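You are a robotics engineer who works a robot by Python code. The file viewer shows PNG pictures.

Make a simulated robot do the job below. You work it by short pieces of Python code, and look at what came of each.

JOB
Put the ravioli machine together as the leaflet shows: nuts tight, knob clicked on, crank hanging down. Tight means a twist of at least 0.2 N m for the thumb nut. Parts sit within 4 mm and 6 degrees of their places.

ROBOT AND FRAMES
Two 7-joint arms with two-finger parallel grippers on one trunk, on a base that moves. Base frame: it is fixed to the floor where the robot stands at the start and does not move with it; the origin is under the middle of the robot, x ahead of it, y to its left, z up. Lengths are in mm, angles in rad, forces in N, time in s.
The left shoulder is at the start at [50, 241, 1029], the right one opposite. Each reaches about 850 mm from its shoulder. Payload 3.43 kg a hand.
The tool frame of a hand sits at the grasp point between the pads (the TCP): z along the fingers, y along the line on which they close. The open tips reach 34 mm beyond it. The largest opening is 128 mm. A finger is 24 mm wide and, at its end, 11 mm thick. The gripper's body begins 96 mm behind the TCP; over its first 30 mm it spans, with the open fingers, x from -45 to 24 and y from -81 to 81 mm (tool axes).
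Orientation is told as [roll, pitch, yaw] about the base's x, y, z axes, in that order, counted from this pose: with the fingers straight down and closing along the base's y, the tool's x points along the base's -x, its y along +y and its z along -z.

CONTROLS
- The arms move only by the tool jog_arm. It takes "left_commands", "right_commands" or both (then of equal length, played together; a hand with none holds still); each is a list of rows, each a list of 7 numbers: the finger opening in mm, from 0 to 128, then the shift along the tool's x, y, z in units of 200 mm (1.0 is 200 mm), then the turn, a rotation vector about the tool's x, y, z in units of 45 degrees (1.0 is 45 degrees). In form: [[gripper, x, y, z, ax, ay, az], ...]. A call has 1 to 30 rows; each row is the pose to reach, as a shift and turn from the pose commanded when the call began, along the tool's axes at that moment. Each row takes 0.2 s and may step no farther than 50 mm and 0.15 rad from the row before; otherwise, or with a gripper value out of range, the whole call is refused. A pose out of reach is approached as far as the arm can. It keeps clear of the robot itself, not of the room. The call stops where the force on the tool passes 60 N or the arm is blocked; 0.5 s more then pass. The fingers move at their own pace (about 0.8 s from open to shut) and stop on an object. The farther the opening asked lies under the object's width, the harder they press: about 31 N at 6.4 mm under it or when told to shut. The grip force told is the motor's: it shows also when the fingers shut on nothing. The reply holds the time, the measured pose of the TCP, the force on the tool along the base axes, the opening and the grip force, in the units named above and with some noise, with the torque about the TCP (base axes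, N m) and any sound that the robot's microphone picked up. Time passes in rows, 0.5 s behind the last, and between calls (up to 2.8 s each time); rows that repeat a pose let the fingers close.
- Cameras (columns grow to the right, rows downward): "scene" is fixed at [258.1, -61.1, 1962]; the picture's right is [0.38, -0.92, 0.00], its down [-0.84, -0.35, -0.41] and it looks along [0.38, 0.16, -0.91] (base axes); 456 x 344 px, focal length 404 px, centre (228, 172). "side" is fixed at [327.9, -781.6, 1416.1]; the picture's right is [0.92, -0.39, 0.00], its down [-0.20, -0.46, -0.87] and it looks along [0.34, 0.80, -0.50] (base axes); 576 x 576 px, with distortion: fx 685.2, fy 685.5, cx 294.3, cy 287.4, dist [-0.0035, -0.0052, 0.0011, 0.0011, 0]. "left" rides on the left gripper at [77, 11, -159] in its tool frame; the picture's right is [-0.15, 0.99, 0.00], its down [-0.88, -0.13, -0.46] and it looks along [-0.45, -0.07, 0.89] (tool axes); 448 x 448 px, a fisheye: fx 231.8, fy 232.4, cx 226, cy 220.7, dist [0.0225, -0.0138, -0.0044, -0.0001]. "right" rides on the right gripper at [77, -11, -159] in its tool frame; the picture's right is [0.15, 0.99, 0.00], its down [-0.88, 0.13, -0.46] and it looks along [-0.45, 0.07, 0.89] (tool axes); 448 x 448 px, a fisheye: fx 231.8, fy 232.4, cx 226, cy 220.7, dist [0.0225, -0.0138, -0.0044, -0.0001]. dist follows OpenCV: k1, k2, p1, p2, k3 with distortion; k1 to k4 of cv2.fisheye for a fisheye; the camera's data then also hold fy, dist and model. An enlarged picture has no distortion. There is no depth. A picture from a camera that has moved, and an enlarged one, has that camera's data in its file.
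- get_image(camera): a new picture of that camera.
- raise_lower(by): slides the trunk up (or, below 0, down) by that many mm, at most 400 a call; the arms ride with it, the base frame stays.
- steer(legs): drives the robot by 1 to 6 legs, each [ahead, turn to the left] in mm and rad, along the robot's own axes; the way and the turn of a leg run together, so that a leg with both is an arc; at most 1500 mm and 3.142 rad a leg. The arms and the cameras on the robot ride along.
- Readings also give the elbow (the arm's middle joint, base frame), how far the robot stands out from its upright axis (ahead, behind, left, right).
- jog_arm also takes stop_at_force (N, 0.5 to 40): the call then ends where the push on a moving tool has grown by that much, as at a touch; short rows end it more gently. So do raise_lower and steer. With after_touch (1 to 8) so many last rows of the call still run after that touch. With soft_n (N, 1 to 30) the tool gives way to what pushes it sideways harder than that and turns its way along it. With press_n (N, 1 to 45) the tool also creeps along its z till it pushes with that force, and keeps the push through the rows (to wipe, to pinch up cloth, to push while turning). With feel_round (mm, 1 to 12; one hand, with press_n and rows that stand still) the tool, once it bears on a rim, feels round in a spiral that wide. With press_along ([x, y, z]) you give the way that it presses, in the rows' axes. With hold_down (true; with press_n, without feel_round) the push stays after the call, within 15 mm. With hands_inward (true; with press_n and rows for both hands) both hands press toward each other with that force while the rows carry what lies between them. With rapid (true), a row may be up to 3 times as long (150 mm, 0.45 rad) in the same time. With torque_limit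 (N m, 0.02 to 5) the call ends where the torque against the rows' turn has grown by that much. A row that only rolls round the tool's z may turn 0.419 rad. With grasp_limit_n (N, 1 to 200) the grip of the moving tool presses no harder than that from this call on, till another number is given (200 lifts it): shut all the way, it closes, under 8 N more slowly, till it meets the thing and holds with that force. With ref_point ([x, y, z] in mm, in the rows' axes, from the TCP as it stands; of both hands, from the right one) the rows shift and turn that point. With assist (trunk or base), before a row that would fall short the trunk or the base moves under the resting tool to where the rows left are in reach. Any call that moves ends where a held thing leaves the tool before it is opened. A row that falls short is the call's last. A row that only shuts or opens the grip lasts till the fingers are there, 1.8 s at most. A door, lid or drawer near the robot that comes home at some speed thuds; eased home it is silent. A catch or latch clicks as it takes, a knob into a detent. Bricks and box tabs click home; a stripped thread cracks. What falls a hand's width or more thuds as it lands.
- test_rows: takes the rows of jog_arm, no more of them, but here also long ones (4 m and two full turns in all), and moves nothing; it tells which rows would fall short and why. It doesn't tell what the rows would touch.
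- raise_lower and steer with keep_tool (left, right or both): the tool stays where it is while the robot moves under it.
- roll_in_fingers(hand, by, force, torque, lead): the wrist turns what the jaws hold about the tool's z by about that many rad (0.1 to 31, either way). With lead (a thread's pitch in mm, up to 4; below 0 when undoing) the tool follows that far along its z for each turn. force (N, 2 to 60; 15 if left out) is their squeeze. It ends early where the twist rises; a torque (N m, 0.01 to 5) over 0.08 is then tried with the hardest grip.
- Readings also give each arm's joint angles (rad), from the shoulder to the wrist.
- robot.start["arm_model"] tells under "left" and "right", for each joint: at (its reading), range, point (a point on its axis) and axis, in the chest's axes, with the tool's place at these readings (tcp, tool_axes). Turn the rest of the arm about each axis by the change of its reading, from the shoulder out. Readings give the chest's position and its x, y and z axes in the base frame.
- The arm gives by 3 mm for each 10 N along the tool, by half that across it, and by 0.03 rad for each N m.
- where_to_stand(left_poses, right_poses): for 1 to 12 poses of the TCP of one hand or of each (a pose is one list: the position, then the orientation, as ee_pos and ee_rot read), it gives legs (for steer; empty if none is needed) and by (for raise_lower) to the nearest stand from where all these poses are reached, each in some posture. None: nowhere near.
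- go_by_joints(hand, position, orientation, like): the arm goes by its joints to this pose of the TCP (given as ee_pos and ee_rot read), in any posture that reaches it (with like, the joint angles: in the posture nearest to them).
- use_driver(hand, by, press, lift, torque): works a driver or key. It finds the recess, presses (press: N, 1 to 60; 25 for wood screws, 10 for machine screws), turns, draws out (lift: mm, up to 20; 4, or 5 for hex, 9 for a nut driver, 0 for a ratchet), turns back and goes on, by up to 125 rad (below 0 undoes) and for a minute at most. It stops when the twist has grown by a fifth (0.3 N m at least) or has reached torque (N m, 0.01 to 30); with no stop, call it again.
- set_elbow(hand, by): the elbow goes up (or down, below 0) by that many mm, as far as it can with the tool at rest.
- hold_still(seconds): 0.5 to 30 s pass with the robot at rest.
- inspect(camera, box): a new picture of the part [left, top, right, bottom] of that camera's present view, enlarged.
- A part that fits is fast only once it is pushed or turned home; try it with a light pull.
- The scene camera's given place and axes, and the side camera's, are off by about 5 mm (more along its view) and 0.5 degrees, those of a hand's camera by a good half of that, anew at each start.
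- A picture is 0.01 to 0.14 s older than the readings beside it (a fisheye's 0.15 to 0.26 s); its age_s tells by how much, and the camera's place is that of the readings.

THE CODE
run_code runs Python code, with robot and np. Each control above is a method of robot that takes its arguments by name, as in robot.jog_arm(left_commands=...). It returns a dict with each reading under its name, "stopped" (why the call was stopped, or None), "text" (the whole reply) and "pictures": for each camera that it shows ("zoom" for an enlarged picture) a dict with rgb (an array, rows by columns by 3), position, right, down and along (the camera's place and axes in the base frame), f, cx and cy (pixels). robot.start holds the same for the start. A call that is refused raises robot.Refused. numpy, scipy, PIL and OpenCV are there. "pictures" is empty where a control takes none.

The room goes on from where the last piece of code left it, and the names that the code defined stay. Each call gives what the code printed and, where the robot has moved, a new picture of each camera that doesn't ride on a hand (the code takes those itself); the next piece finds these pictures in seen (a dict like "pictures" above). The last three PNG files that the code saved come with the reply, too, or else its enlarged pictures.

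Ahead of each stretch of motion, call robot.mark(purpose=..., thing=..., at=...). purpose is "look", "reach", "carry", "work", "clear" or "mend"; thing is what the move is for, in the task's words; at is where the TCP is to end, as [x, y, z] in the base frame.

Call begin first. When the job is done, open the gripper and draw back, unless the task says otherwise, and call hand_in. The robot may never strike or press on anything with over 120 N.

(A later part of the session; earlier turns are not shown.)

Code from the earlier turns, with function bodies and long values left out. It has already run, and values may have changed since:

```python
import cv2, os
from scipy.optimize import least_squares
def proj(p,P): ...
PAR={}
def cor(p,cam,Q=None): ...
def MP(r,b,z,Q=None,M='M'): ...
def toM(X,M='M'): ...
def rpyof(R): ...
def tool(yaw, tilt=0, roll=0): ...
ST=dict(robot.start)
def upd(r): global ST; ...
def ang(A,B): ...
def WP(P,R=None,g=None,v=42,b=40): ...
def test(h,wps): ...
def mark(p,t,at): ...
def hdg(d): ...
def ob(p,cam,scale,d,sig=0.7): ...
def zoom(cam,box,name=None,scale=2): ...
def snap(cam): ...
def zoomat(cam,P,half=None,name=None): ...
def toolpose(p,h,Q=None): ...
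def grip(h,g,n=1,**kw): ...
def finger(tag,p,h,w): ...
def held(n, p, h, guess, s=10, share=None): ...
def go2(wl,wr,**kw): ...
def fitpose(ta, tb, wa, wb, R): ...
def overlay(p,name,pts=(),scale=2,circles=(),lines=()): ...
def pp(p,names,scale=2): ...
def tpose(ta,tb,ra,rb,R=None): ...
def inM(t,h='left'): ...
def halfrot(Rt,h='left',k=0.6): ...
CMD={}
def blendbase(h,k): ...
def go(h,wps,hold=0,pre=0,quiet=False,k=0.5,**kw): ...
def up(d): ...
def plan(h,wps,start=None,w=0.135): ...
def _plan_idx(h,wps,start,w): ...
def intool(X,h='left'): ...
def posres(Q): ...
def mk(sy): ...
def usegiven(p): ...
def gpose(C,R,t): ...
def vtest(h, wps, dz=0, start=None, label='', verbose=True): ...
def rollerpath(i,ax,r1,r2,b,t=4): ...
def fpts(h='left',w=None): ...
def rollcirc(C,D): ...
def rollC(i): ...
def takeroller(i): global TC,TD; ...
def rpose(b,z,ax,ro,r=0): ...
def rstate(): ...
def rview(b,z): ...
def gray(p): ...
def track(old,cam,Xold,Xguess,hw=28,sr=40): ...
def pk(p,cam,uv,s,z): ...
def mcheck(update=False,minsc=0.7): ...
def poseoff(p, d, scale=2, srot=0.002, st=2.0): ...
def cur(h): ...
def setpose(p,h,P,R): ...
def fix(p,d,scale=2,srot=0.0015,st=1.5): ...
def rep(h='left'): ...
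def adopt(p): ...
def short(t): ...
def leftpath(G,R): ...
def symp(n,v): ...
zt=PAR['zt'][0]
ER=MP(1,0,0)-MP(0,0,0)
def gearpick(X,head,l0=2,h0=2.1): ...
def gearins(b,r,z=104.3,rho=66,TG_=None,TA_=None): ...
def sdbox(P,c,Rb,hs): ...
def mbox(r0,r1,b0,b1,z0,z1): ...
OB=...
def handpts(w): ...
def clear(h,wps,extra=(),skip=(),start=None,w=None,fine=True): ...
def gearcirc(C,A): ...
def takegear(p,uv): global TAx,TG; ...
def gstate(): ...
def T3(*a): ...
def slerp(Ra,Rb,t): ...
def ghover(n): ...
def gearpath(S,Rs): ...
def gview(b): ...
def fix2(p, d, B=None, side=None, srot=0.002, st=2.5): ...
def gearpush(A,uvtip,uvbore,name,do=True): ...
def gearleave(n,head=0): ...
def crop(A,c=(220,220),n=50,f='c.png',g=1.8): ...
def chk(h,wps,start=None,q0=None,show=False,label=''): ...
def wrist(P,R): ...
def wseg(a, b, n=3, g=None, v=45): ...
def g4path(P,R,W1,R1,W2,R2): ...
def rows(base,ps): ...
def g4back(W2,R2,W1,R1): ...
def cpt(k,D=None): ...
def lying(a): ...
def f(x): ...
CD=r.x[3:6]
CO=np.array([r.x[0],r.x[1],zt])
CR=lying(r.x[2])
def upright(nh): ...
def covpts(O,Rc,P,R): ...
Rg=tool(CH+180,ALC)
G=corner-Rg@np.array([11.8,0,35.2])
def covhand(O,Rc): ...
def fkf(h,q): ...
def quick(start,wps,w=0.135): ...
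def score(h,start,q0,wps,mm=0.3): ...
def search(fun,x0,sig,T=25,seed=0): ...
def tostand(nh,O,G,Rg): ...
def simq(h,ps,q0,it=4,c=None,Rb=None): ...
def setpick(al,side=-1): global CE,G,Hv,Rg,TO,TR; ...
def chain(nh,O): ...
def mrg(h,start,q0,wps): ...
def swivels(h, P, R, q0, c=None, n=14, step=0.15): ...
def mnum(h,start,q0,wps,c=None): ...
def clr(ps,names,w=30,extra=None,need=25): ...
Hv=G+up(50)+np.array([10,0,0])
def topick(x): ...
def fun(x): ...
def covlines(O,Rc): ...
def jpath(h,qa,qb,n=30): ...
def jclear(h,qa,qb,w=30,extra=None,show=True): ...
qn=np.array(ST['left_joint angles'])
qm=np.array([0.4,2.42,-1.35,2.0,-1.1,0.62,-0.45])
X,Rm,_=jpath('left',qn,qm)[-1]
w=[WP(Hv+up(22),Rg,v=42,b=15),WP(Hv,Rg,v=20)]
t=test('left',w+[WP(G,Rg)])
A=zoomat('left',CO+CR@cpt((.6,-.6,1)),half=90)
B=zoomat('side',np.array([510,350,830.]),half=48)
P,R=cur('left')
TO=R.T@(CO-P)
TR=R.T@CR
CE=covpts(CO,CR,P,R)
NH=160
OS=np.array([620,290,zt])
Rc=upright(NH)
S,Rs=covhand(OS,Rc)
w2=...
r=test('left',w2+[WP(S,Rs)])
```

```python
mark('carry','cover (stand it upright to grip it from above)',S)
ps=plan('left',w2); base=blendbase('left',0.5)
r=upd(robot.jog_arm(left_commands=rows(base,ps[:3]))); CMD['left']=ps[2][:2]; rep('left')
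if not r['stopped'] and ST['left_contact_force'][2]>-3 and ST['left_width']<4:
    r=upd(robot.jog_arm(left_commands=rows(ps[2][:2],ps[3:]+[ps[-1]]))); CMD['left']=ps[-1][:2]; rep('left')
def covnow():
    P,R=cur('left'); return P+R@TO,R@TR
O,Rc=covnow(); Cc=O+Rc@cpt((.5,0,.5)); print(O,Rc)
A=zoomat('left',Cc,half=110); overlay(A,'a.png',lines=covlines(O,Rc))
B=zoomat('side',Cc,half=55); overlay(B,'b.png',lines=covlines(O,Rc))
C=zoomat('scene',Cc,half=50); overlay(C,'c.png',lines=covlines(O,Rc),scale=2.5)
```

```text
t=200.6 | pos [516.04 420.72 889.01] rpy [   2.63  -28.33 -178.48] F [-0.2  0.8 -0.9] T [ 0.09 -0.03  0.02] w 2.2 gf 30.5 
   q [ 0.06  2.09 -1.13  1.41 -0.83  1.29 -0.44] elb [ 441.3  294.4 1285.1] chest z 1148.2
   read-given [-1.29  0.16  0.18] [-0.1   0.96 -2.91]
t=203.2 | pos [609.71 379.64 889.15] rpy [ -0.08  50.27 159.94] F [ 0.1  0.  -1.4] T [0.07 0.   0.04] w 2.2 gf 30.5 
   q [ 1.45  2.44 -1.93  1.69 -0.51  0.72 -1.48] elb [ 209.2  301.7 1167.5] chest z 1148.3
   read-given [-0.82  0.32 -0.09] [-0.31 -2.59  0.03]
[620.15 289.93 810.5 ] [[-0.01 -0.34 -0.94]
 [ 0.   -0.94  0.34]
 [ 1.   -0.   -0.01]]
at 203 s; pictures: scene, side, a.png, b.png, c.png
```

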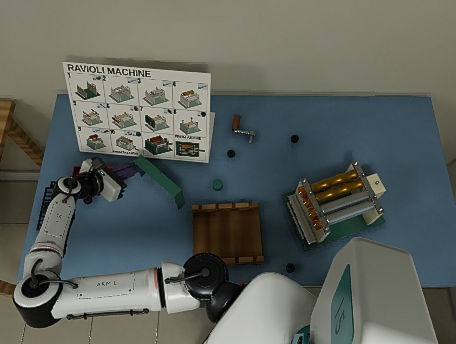

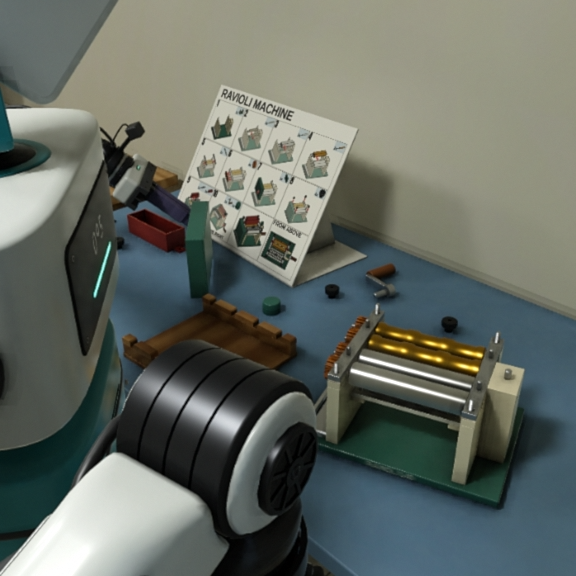

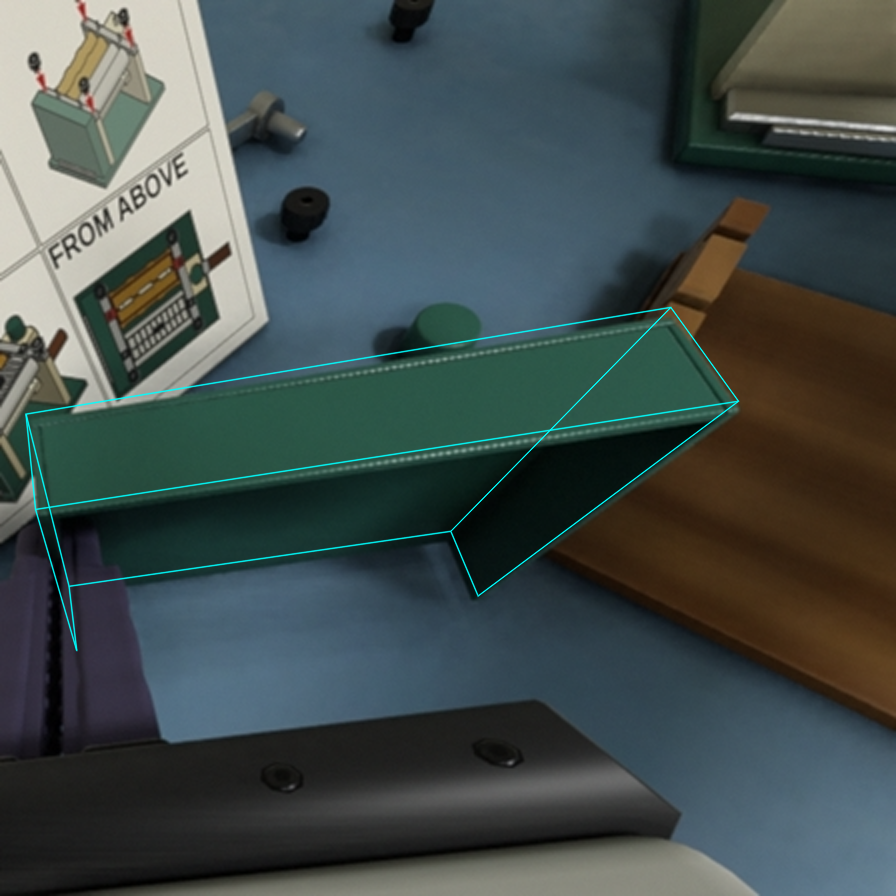

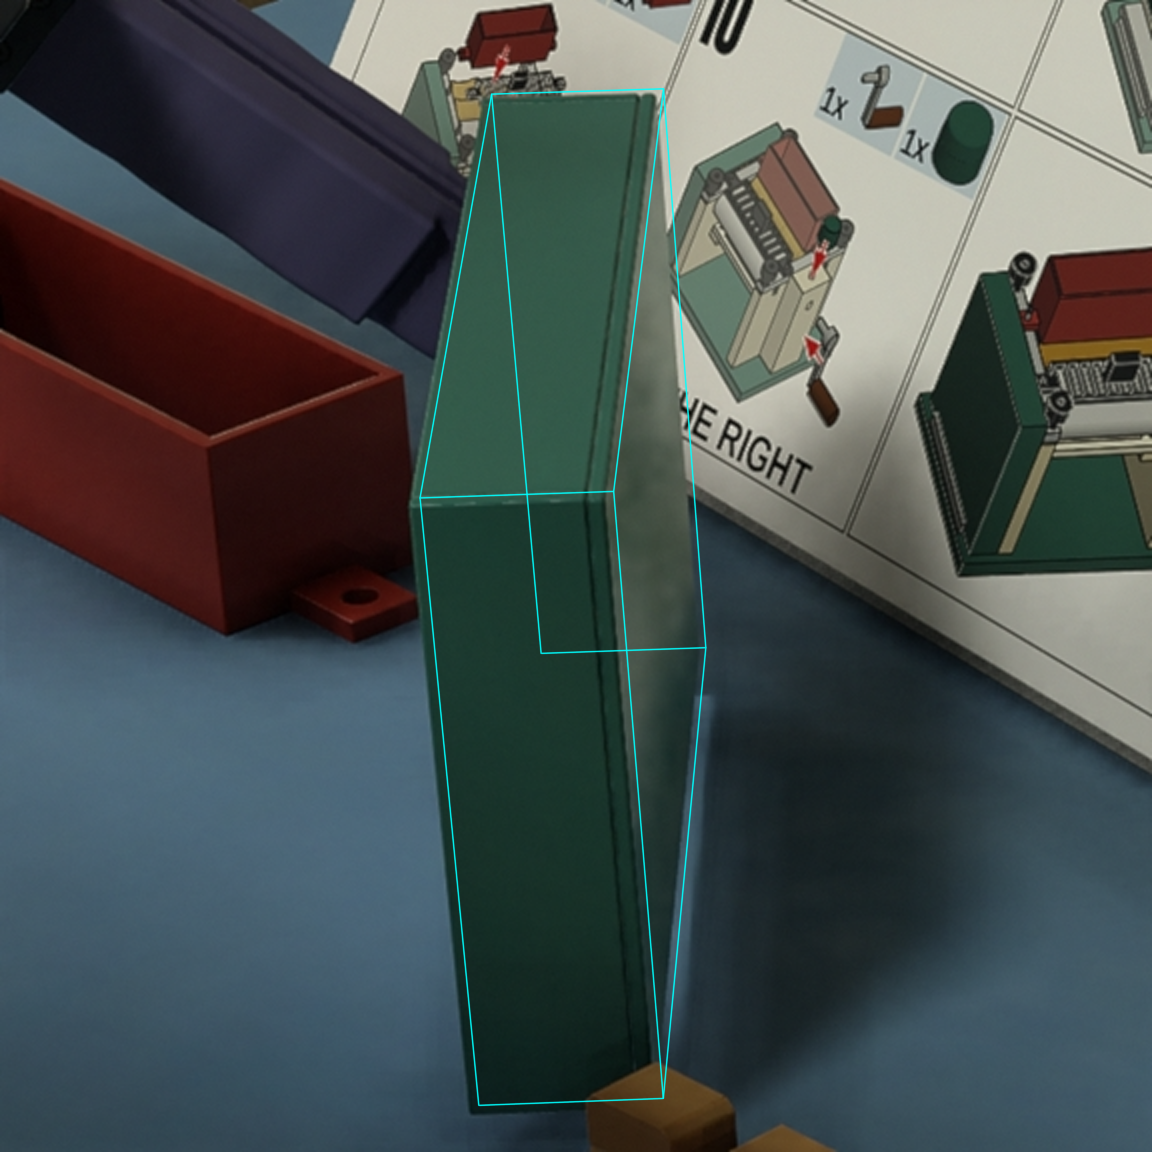

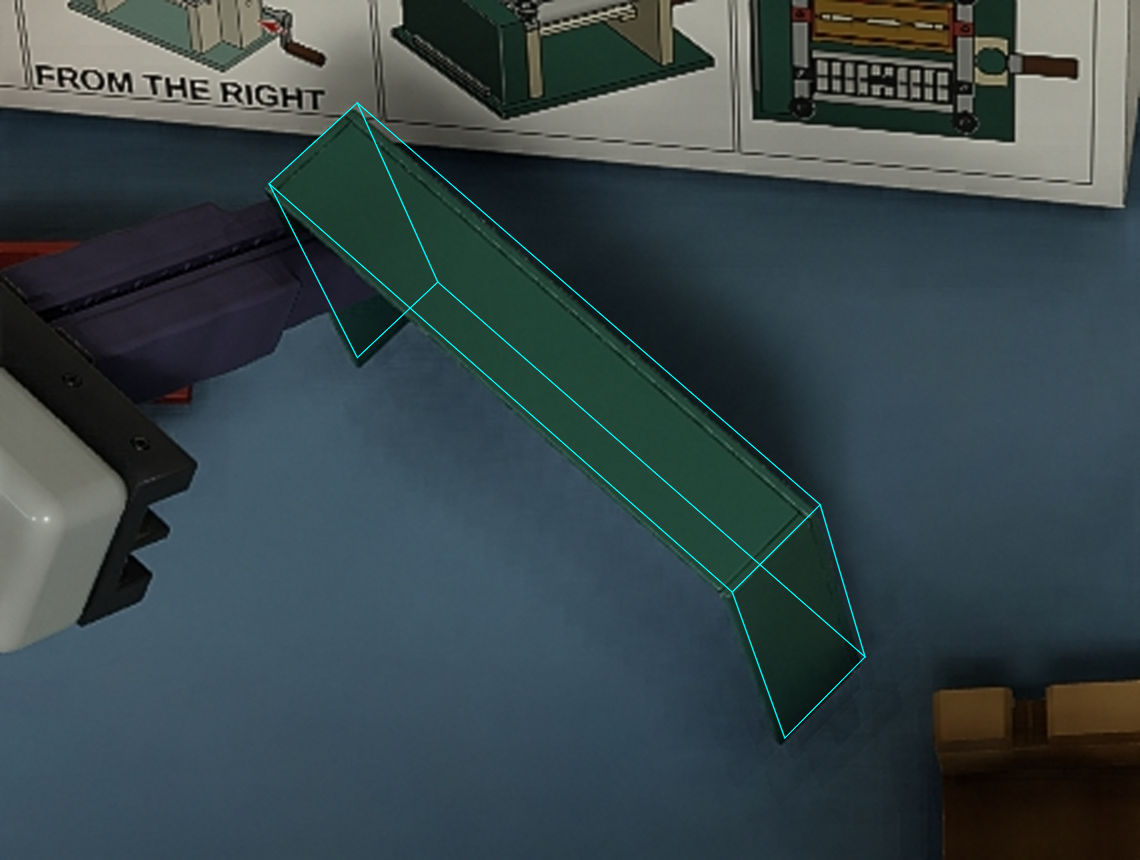

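```python
def covfit(obs,O,Rc,dims=False,planar=False):
    def un(x):
        E=cv2.Rodrigues(x[3:6]*([0,0,1] if planar else 1))[0]; return O+x[:3]*([1,1,0] if planar else 1),E@Rc,CD+(x[6:9] if dims else 0)
    def f(x):
        O2,R2,D=un(x); return np.concatenate([proj(cor(p,c),O2+R2@cpt(k,D))*s-uv for p,c,s,d in obs for k,uv in d.items()]+[x*1e-3])
    r=least_squares(f,np.zeros(9),loss='soft_l1',f_scale=2); O2,R2,D=un(r.x); print('shift',r.x[:3],'rot deg',np.degrees(r.x[3:6]),'dims',D,'\n res',r.fun[:-9].round(0)); return O2,R2,D
O2,R2,D=covfit([(B,'side',2,{(1,1,1):(411,506),(1,1,0):(607,501),(0,1,1):(470,1114),(1,-1,1):(484,96),(1,-1,0):(657,94)}),
 (C,'scene',2.5,{(1,-1,1):(266,189),(1,-1,0):(354,109),(1,1,1):(726,598),(1,1,0):(815,511),(0,1,1):(781,744),(0,1,0):(861,662),(0,-1,1):(358,367)})],O,Rc,dims=True)
print(R2, [ (O2+R2@cpt(k))[2]-zt for k in [(0,1,0),(0,1,1),(0,-1,0),(0,-1,1)]])
```

```text
shift [-1.2   0.74 -1.86] rot deg [ 0.19 -0.03 -0.04] dims [112.64 164.46  30.71] 
 res [-0. -0. -1. -2.  0.  1. -0.  3. -0.  0.  0.  1.  1. -1.  2.  0.  1. -1. -1. -0. -0.  0. -4. -3.]
[[-0.01 -0.34 -0.94]
 [-0.   -0.94  0.34]
 [ 1.   -0.   -0.01]] [np.float64(9.78677157869754), np.float64(9.595348427653107), np.float64(10.57580613795119), np.float64(10.384382986906758)]
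at 203 s; pictures: none, as the robot has not moved
```

```python
P,R=cur('left'); CD=np.array([112.4,164.6,30.6]); TO=R.T@(O2-P); TR=R.T@R2
OS=np.array([O2[0],O2[1],zt]); S,Rs=covhand(OS,upright(NH)); print(S-P,np.degrees(ang(R,Rs)))
r=go('left',[WP(S+up(3),Rs,v=4,b=0),WP(S-up(2.5),Rs,v=2)],k=1,stop_at_force=2.5); print(r['stopped'])
O,Rc=covnow(); print(O-[0,0,zt]); B=zoomat('side',Cc,half=55); overlay(B,'b.png',lines=covlines(OS,upright(NH)))
```

```text
[  0.68   0.2  -10.32] 0.4545029961505083
t=204.9 | pos [610.61 380.96 880.26] rpy [  0.28  49.82 160.27] F [ 0.7 -0.5  0.3] T [ 0.05 -0.01 -0.01] w 2.2 gf 30.8 
   q [ 1.46  2.43 -1.96  1.68 -0.51  0.72 -1.49] elb [ 212.2  302.1 1165.1] chest z 1148.2
   > stopped in row 6 (left hand): the force on the tool changed by as much as was asked; the commanded pose now lies on the row's line, as far along as the tool got
   read-given [-0.82 -0.11 -0.33] [ 0.54 -0.97  0.63]
   err [0.22 1.12 3.94] [0.07 0.07 0.11]
stopped in row 6 (left hand): the force on the tool changed by as much as was asked; the commanded pose now lies on the row's line, as far along as the tool got
[619.23 291.91   1.32]
at 205 s; pictures: scene, side, b.png
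```

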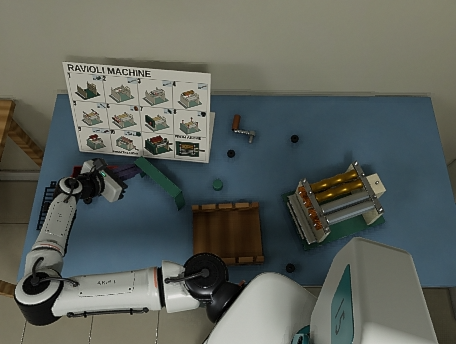

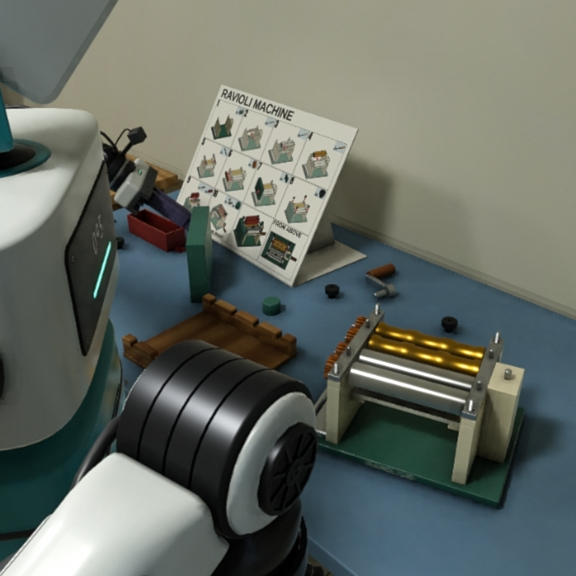

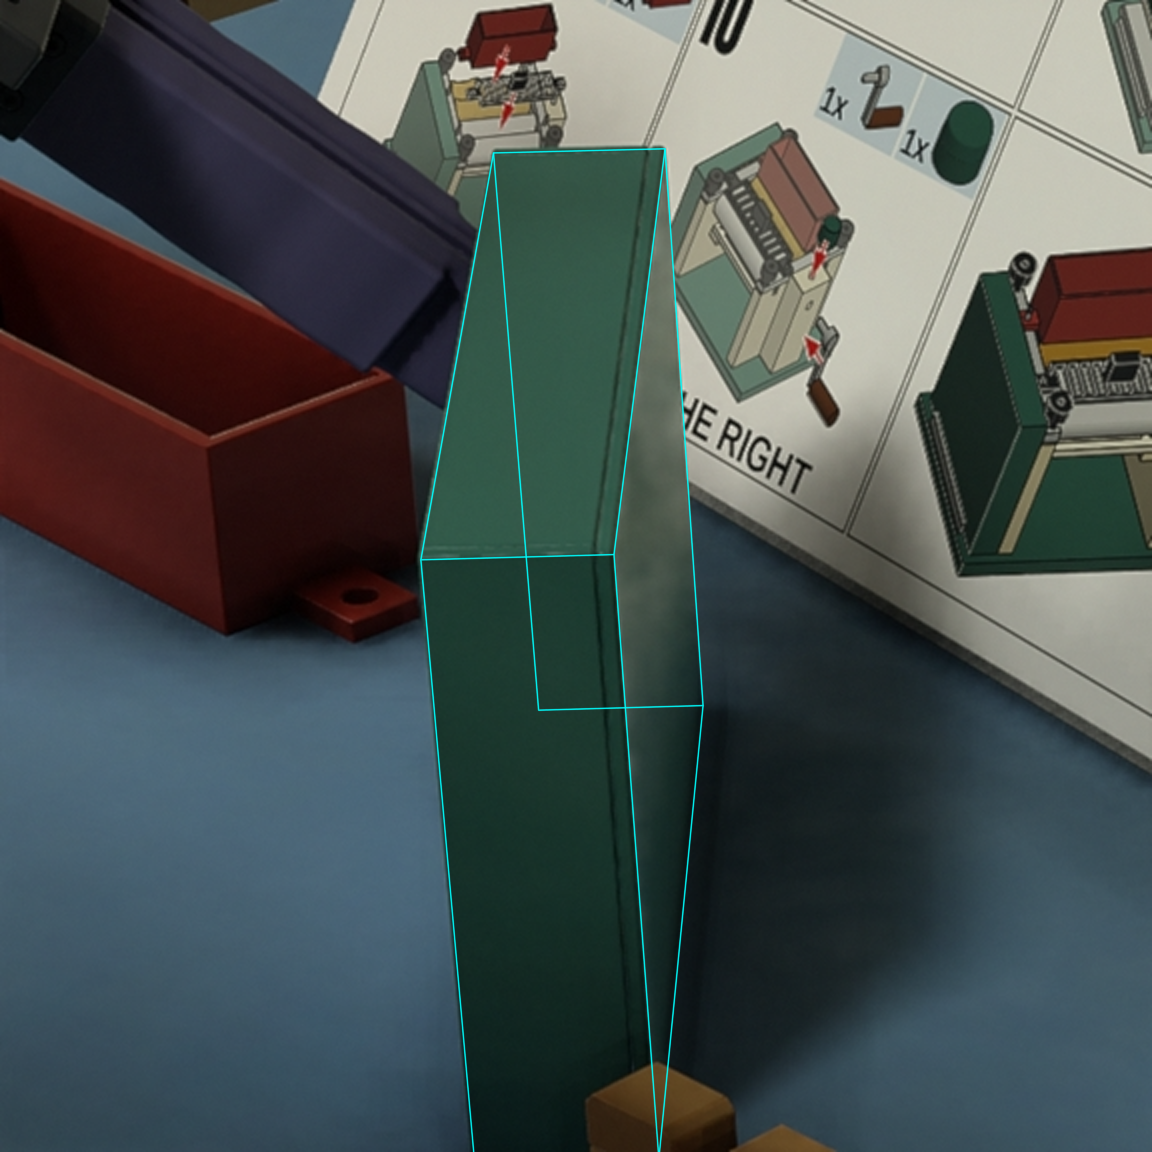

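```python
O,Rc=covnow(); OS=np.array([O[0],O[1]-0.7,zt]); Rc=upright(NH)
Rbox=Rc.copy(); Rbox[:,1]*=-1
OB['cover']=(OS+Rc@cpt((.5,0,.5)),Rbox,CD/2)
GD=8.5
T=OS+Rc@np.array([CD[0]+35.3-GD,0,CD[2]/2]); Rt=tool(NH-90)
P,R=cur('left'); b=P-R[:,2]*58+up(4)
def toregrasp(x):
    Rm=slerp(R,Rt,.5); m=(b+T+up(40))/2+x
    return [WP(b,R,g=20,v=22,b=20),WP(m,Rm,g=48,v=42,b=80),WP(T+up(42),Rt,v=42,b=12),WP(T+up(22),Rt,v=18)]
for x in ([0,0,20],[-10,10,30],[10,10,25]):
    w3=toregrasp(np.array(x)); clear('left',w3[1:],start=(b,R),w=48); chk('left',w3+[WP(T,Rt)])
r=test('left',w3+[WP(T,Rt)])
```

```text
clearance {'cover': (12.3, 0.24, (-6, -30, 28))}
 18 rows; joint margins [1.52 0.04 0.63 0.52 1.63 0.72 1.17] err 0.1 max dq 0.07 q_end [ 0.78  2.23 -1.13  1.99 -1.23  1.19 -1.81] elb [ 323.  309. 1278.] links {}
  clearance {'cover': (19.4, 0.16, (6, -30, 28))}
 18 rows; joint margins [1.52 0.04 0.63 0.52 1.63 0.72 1.17] err 0.1 max dq 0.07 q_end [ 0.78  2.23 -1.13  1.99 -1.23  1.19 -1.81] elb [ 324.  308. 1280.] links {}
  clearance {'cover': (15.2, 0.22, (-6, -30, 28))}
 18 rows; joint margins [1.52 0.04 0.63 0.52 1.63 0.71 1.17] err 0.1 max dq 0.07 q_end [ 0.79  2.23 -1.14  1.99 -1.24  1.2  -1.81] elb [ 323.  309. 1277.] links {}
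18 rows: every row is in reach
at 205 s; pictures: scene, side
```

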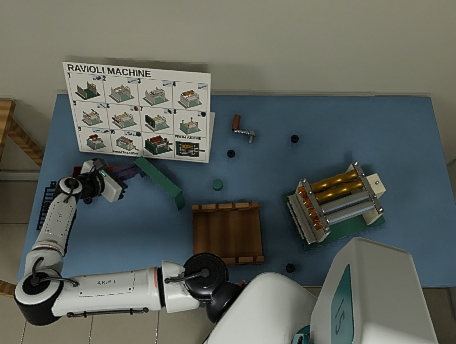

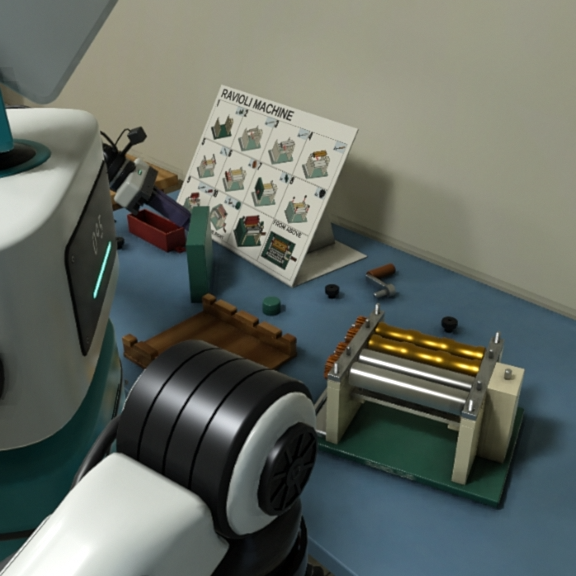

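```python
w3=toregrasp(np.array([-10,10,30]))
mark('clear','cover',b); grip('left',20)
mark('reach','cover (from above)',T)
r=go('left',w3,hold=1)
Cc=OS+Rc@cpt((.5,0,.5))
A=zoomat('left',OS+Rc@cpt((1,0.3,.5)),half=100); overlay(A,'a.png',lines=covlines(OS,Rc))
B=zoomat('side',Cc,half=60); overlay(B,'b.png',lines=covlines(OS,Rc))
```

```text
t=205.7 | pos [610.58 381.05 880.32] rpy [  0.25  49.82 160.26] F [-0.5  0.5 -0.3] T [-0.01 -0.05  0.04] w 20.2 gf 0.1 
   q [ 1.46  2.43 -1.96  1.68 -0.51  0.72 -1.49] elb [ 212.2  302.1 1165.1] chest z 1148.3
   read-given [-0.76 -0.1  -0.24] [ 0.11 -0.72  0.37]
t=209.5 | pos [604.2  295.4  958.87] rpy [ 0.17  0.01 69.84] F [-0.1 -0.2  0.2] T [-0.03  0.01  0.  ] w 48.2 gf 0.0 
   q [ 0.78  2.25 -1.07  1.98 -1.2   1.25 -1.82] elb [ 319.2  307.8 1285.7] chest z 1148.3
   read-given [-2.4  -0.6  -0.14] [0.33 0.01 0.02]
   err [-0.66 -1.04 -0.78] [ 0.05  0.16 -0.16]
at 210 s; pictures: scene, side, a.png, b.png
```

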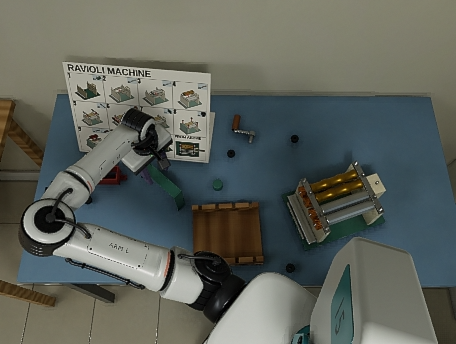

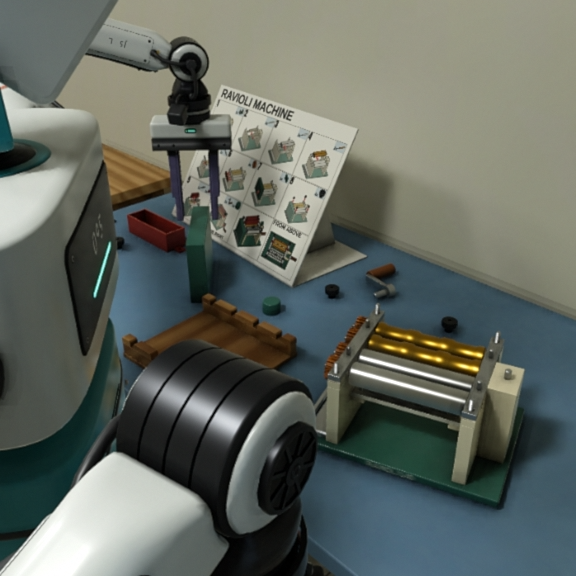

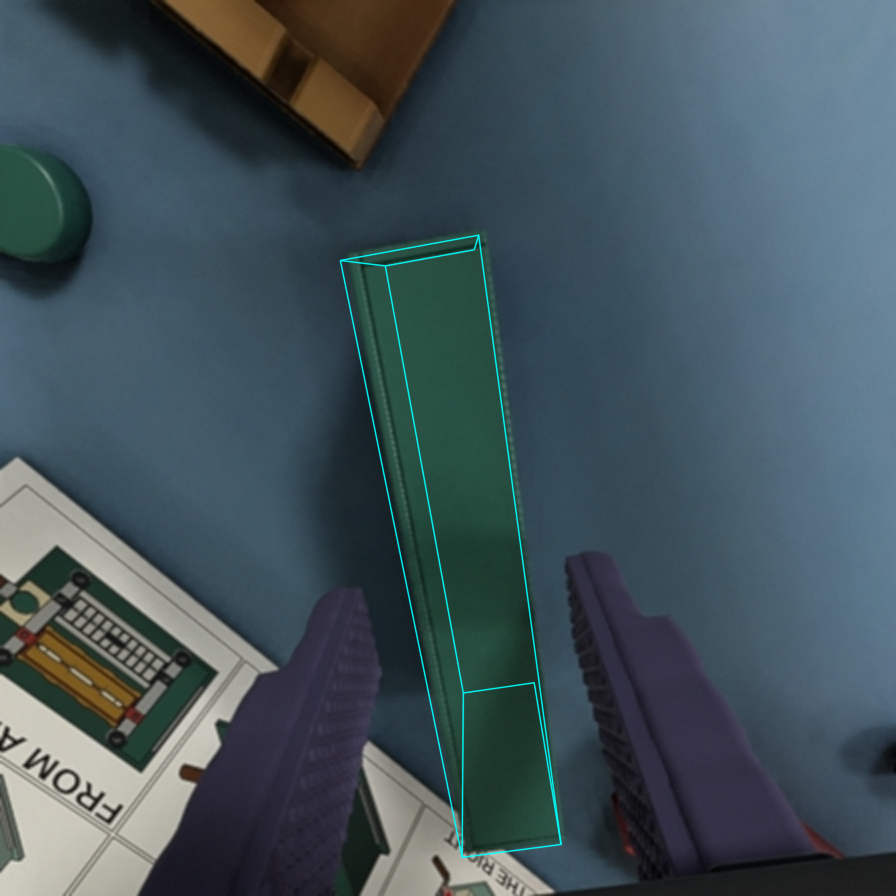

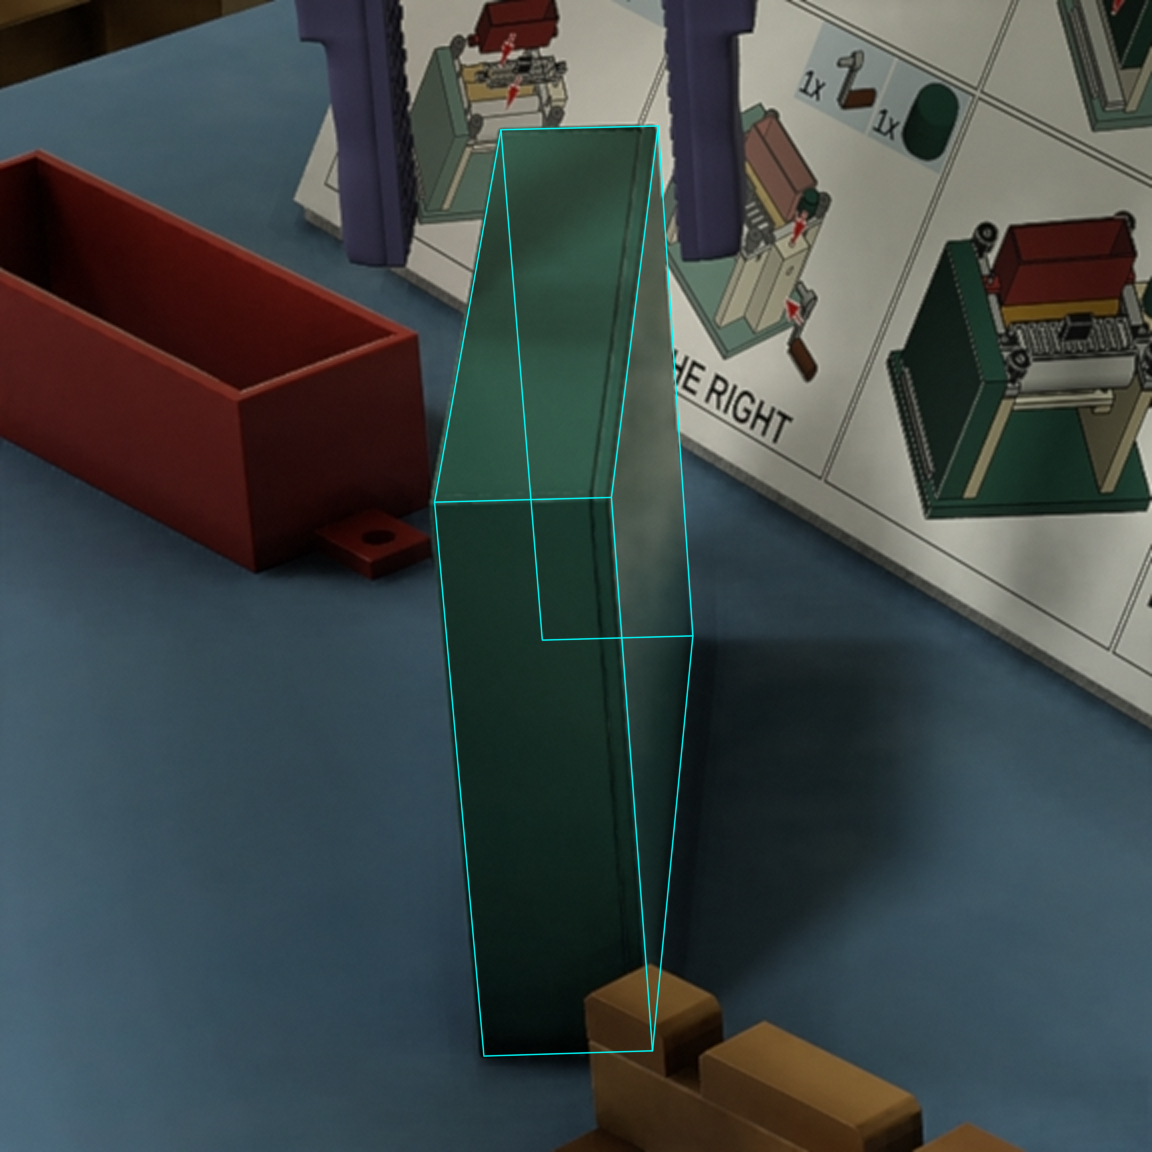

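```python
c=lambda *k:OS+Rc@cpt(k)
fix2(A,[(c(1,1,0),(347,255)),(c(1,1,1),(486,230)),(c(1,-1,1),(560,842)),(c(1,-1,0),(462,854))],st=1.2)
r=go('left',[WP(T,Rt,v=9)],k=1)
if not r['stopped'] and np.linalg.norm(ST['left_contact_force'])<3: grip('left',20)
A=zoomat('left',OS+Rc@cpt((1,0.3,.5)),half=100); overlay(A,'a.png',lines=covlines(OS,Rc))
B=zoomat('side',Cc,half=60); overlay(B,'b.png',lines=covlines(OS,Rc))
```

```text
pose fixed by (M) [0.44 1.11 0.41] rot [ 0.1  -0.77  4.18] res [-1.49  0.18 -1.9   0.45  2.67 -0.5   1.63  0.04]
t=210.6 | pos [603.85 295.77 936.59] rpy [ 0.07  0.04 69.85] F [-0.5  0.1  0. ] T [0.   0.02 0.  ] w 48.2 gf 0.1 
   q [ 0.77  2.23 -1.12  1.99 -1.23  1.19 -1.81] elb [ 325.4  308.7 1279.5] chest z 1148.3
   read-given [-0.7   0.06 -0.39] [-2.07  0.29  3.04]
   err [-1.01 -0.67 -1.06] [-0.01  0.08 -0.15]
t=211.4 | pos [605.2  296.83 937.07] rpy [-0.05 -0.02 69.93] F [ 0.8 -0.4 -0.6] T [ 0.01  0.01 -0.02] w 30.3 gf 31.4 
   q [ 0.77  2.23 -1.13  1.99 -1.23  1.19 -1.81] elb [ 325.4  308.7 1279.5] chest z 1148.3
   read-given [-2.   -0.46  1.67] [-2.33  3.79  0.72]
at 211 s; pictures: scene, side, a.png, b.png
```

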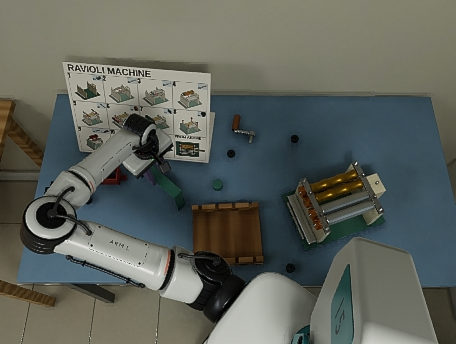

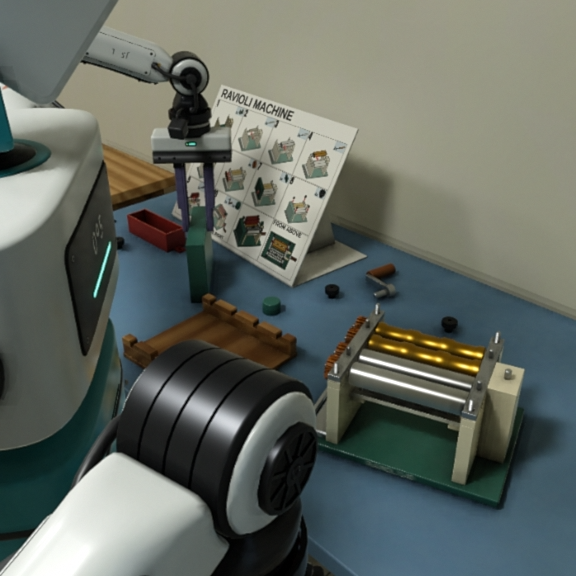

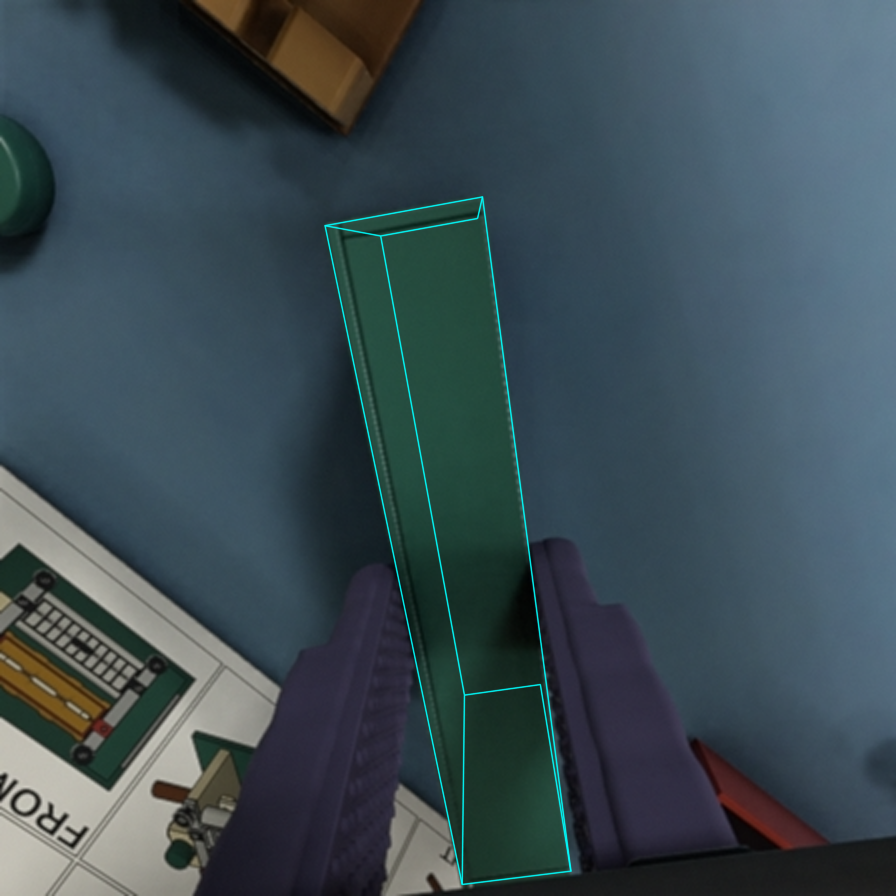

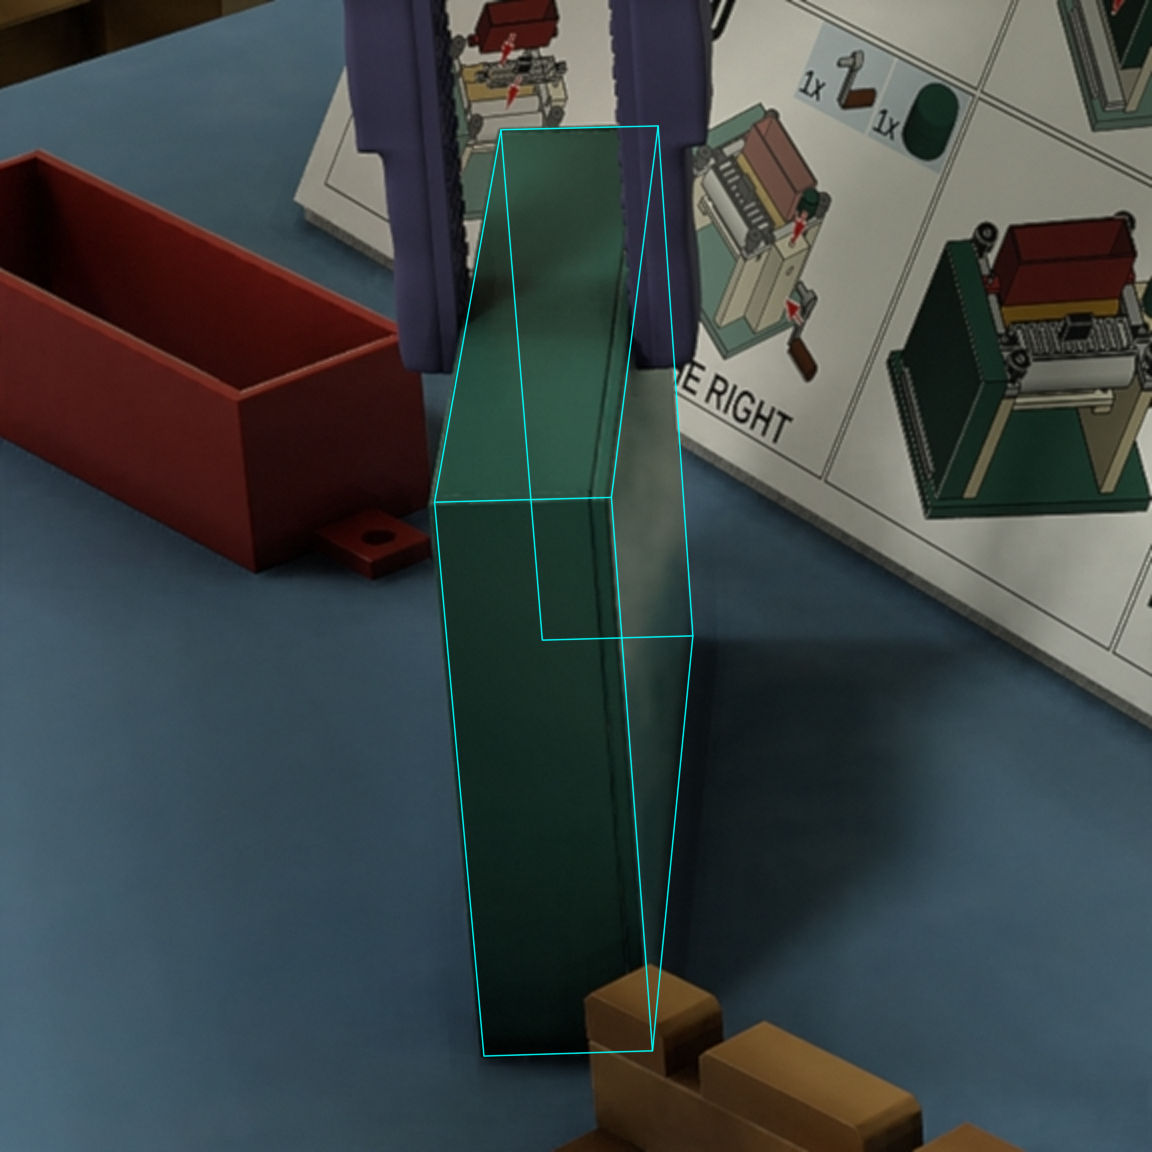

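```python
P,R=cur('left'); TO=R.T@(OS-P); TR=R.T@Rc; CE=covpts(OS,Rc,P,R); print(TO,TR)
MYd=np.degrees(PAR['M'][2]); RI=upright(MYd)
def covat(r,b,z): return covhand(MP(r,b,z),RI)
S,Rs=covat(-124.5,0,28)
def tomach(x):
    return [WP(P+up(45),R,v=28,b=25),WP([x[0],x[1],P[2]+68],slerp(R,Rs,x[2]),v=42,b=90),WP(S-ER*45+up(22),Rs,v=40,b=22),WP(S-ER*12,Rs,v=22,b=8),WP(S,Rs,v=9)]
for x in [(680,130,.5),(690,110,.55),(700,130,.55)]:
    w4=tomach(x); clear('left',w4,extra=CE,w=31,skip=('cover','gears','shafts')); chk('left',w4+[WP(S-up(14),Rs)]); r=test('left',w4+[WP(S-up(14),Rs)])
```

```text
[  0.5  -15.   138.62] [[-0.  1.  0.]
 [-0. -0.  1.]
 [-1. -0. -0.]]
  clearance {'frame': (-1.4, 0.98, (6, 22, 28)), 'baseplate': (7.0, 0.97, (-82, 16, 139)), 'rack': (13.8, 0.1, (83, 15, 139)), 'table': (8.2, 0.0, (1, 16, 139)), 'small': (31.4, 0.19, (83, -15, 139))}
 25 rows; joint margins [0.41 0.   1.47 0.3  1.66 0.71 0.96] err 0.1 max dq 0.23 q_end [-0.74  2.57  0.69  2.06 -1.05  1.02  2.04] elb [ 588.  122. 1335.] links {}
25 rows: every row is in reach
  clearance {'frame': (-1.4, 0.98, (6, 22, 28)), 'baseplate': (7.0, 0.97, (-82, 16, 139)), 'rack': (13.5, 0.1, (83, 15, 139)), 'table': (8.2, 0.0, (-82, -15, 139)), 'small': (30.6, 0.19, (83, -15, 139))}
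 25 rows; joint margins [0.41 0.   1.47 0.31 1.66 0.71 0.96] err 0.1 max dq 0.23 q_end [-0.74  2.57  0.69  2.06 -1.05  1.02  2.04] elb [ 588.  122. 1335.] links {}
25 rows: every row is in reach
  clearance {'frame': (-1.4, 0.98, (6, 22, 28)), 'baseplate': (7.0, 0.97, (-82, 16, 139)), 'rack': (15.3, 0.1, (83, 15, 139)), 'table': (8.2, 0.0, (-82, -15, 139)), 'small': (30.3, 0.17, (83, -15, 139))}
 25 rows; joint margins [0.41 0.   1.47 0.32 1.66 0.71 0.96] err 0.1 max dq 0.24 q_end [-0.74  2.57  0.69  2.06 -1.05  1.02  2.04] elb [ 588.  122. 1335.] links {}
25 rows: every row is in reach
at 211 s; pictures: scene, side
```

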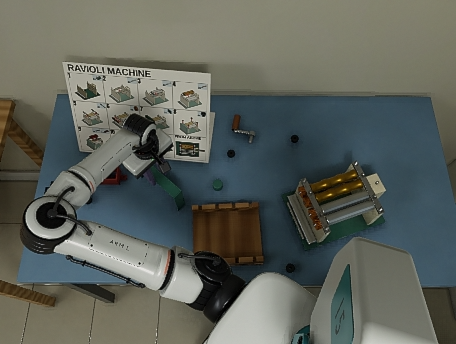

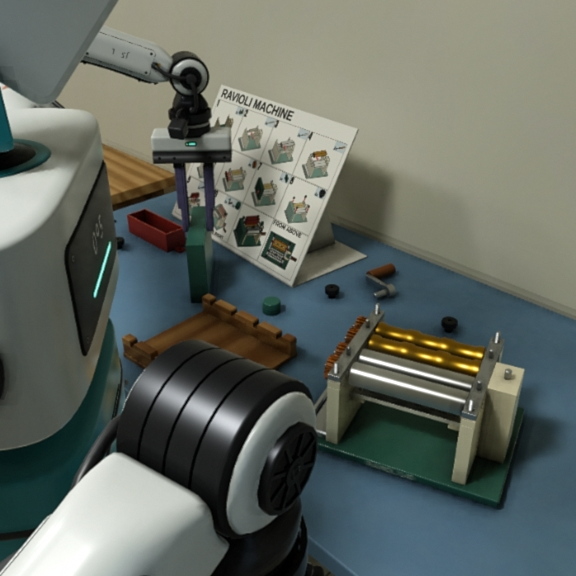

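```python
S,Rs=covat(-127,0,29)
w4=[WP(P+up(55),R,v=28,b=25),WP([700,130,P[2]+70],slerp(R,Rs,.55),v=42,b=90),WP(S-ER*42+up(22),Rs,v=40,b=22),WP(S-ER*12,Rs,v=22,b=8),WP(S,Rs,v=9)]
mark('carry','cover',covat(-120,0,15)[0])
r=go('left',w4,hold=1)
def covview():
    O,Rc=covnow(); Cc=O+Rc@cpt((.5,0,.5)); print('cover',toM(O),[toM(O+Rc@cpt(k)).round(1) for k in [(0,-1,1),(0,1,1),(1,-1,1),(1,1,1)]])
    A=zoomat('left',O+Rc@cpt((1,0.3,.8)),half=100); overlay(A,'a.png',lines=covlines(O,Rc),pts=['studBL','studFL',MP(-81.1,34.4,131),MP(-81.1,-34.4,131),'studBR'])
    B=zoomat('side',Cc,half=72); overlay(B,'b.png',lines=covlines(O,Rc))
    C=zoomat('scene',Cc,half=50); overlay(C,'c.png',lines=covlines(O,Rc),scale=2.5); return A,B,C
A,B,C=covview()
```

```text
t=216.9 | pos [ 665.76 -125.68  966.53] rpy [  -0.04   -0.05 -139.12] F [ 0.7 -0.6 -1.6] T [0.01 0.01 0.  ] w 30.3 gf 31.3 
   q [-0.79  2.48  0.82  2.05 -1.1   1.15  2.08] elb [ 590.6  142.2 1318.5] chest z 1148.6
   read-given [-0.13 -1.44  0.15] [ 1.38  1.56 -1.35]
   err [-1.55 -1.37  0.46] [-0.03  0.02 -0.43]
cover [-126.98   -2.03   29.46] [array([-97. , -84.6,  29.5]), array([-95.8,  80. ,  29.4]), array([-97. , -84.5, 141.9]), array([-95.8,  80.1, 141.8])]
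at 217 s; pictures: scene, side, a.png, b.png, c.png
```

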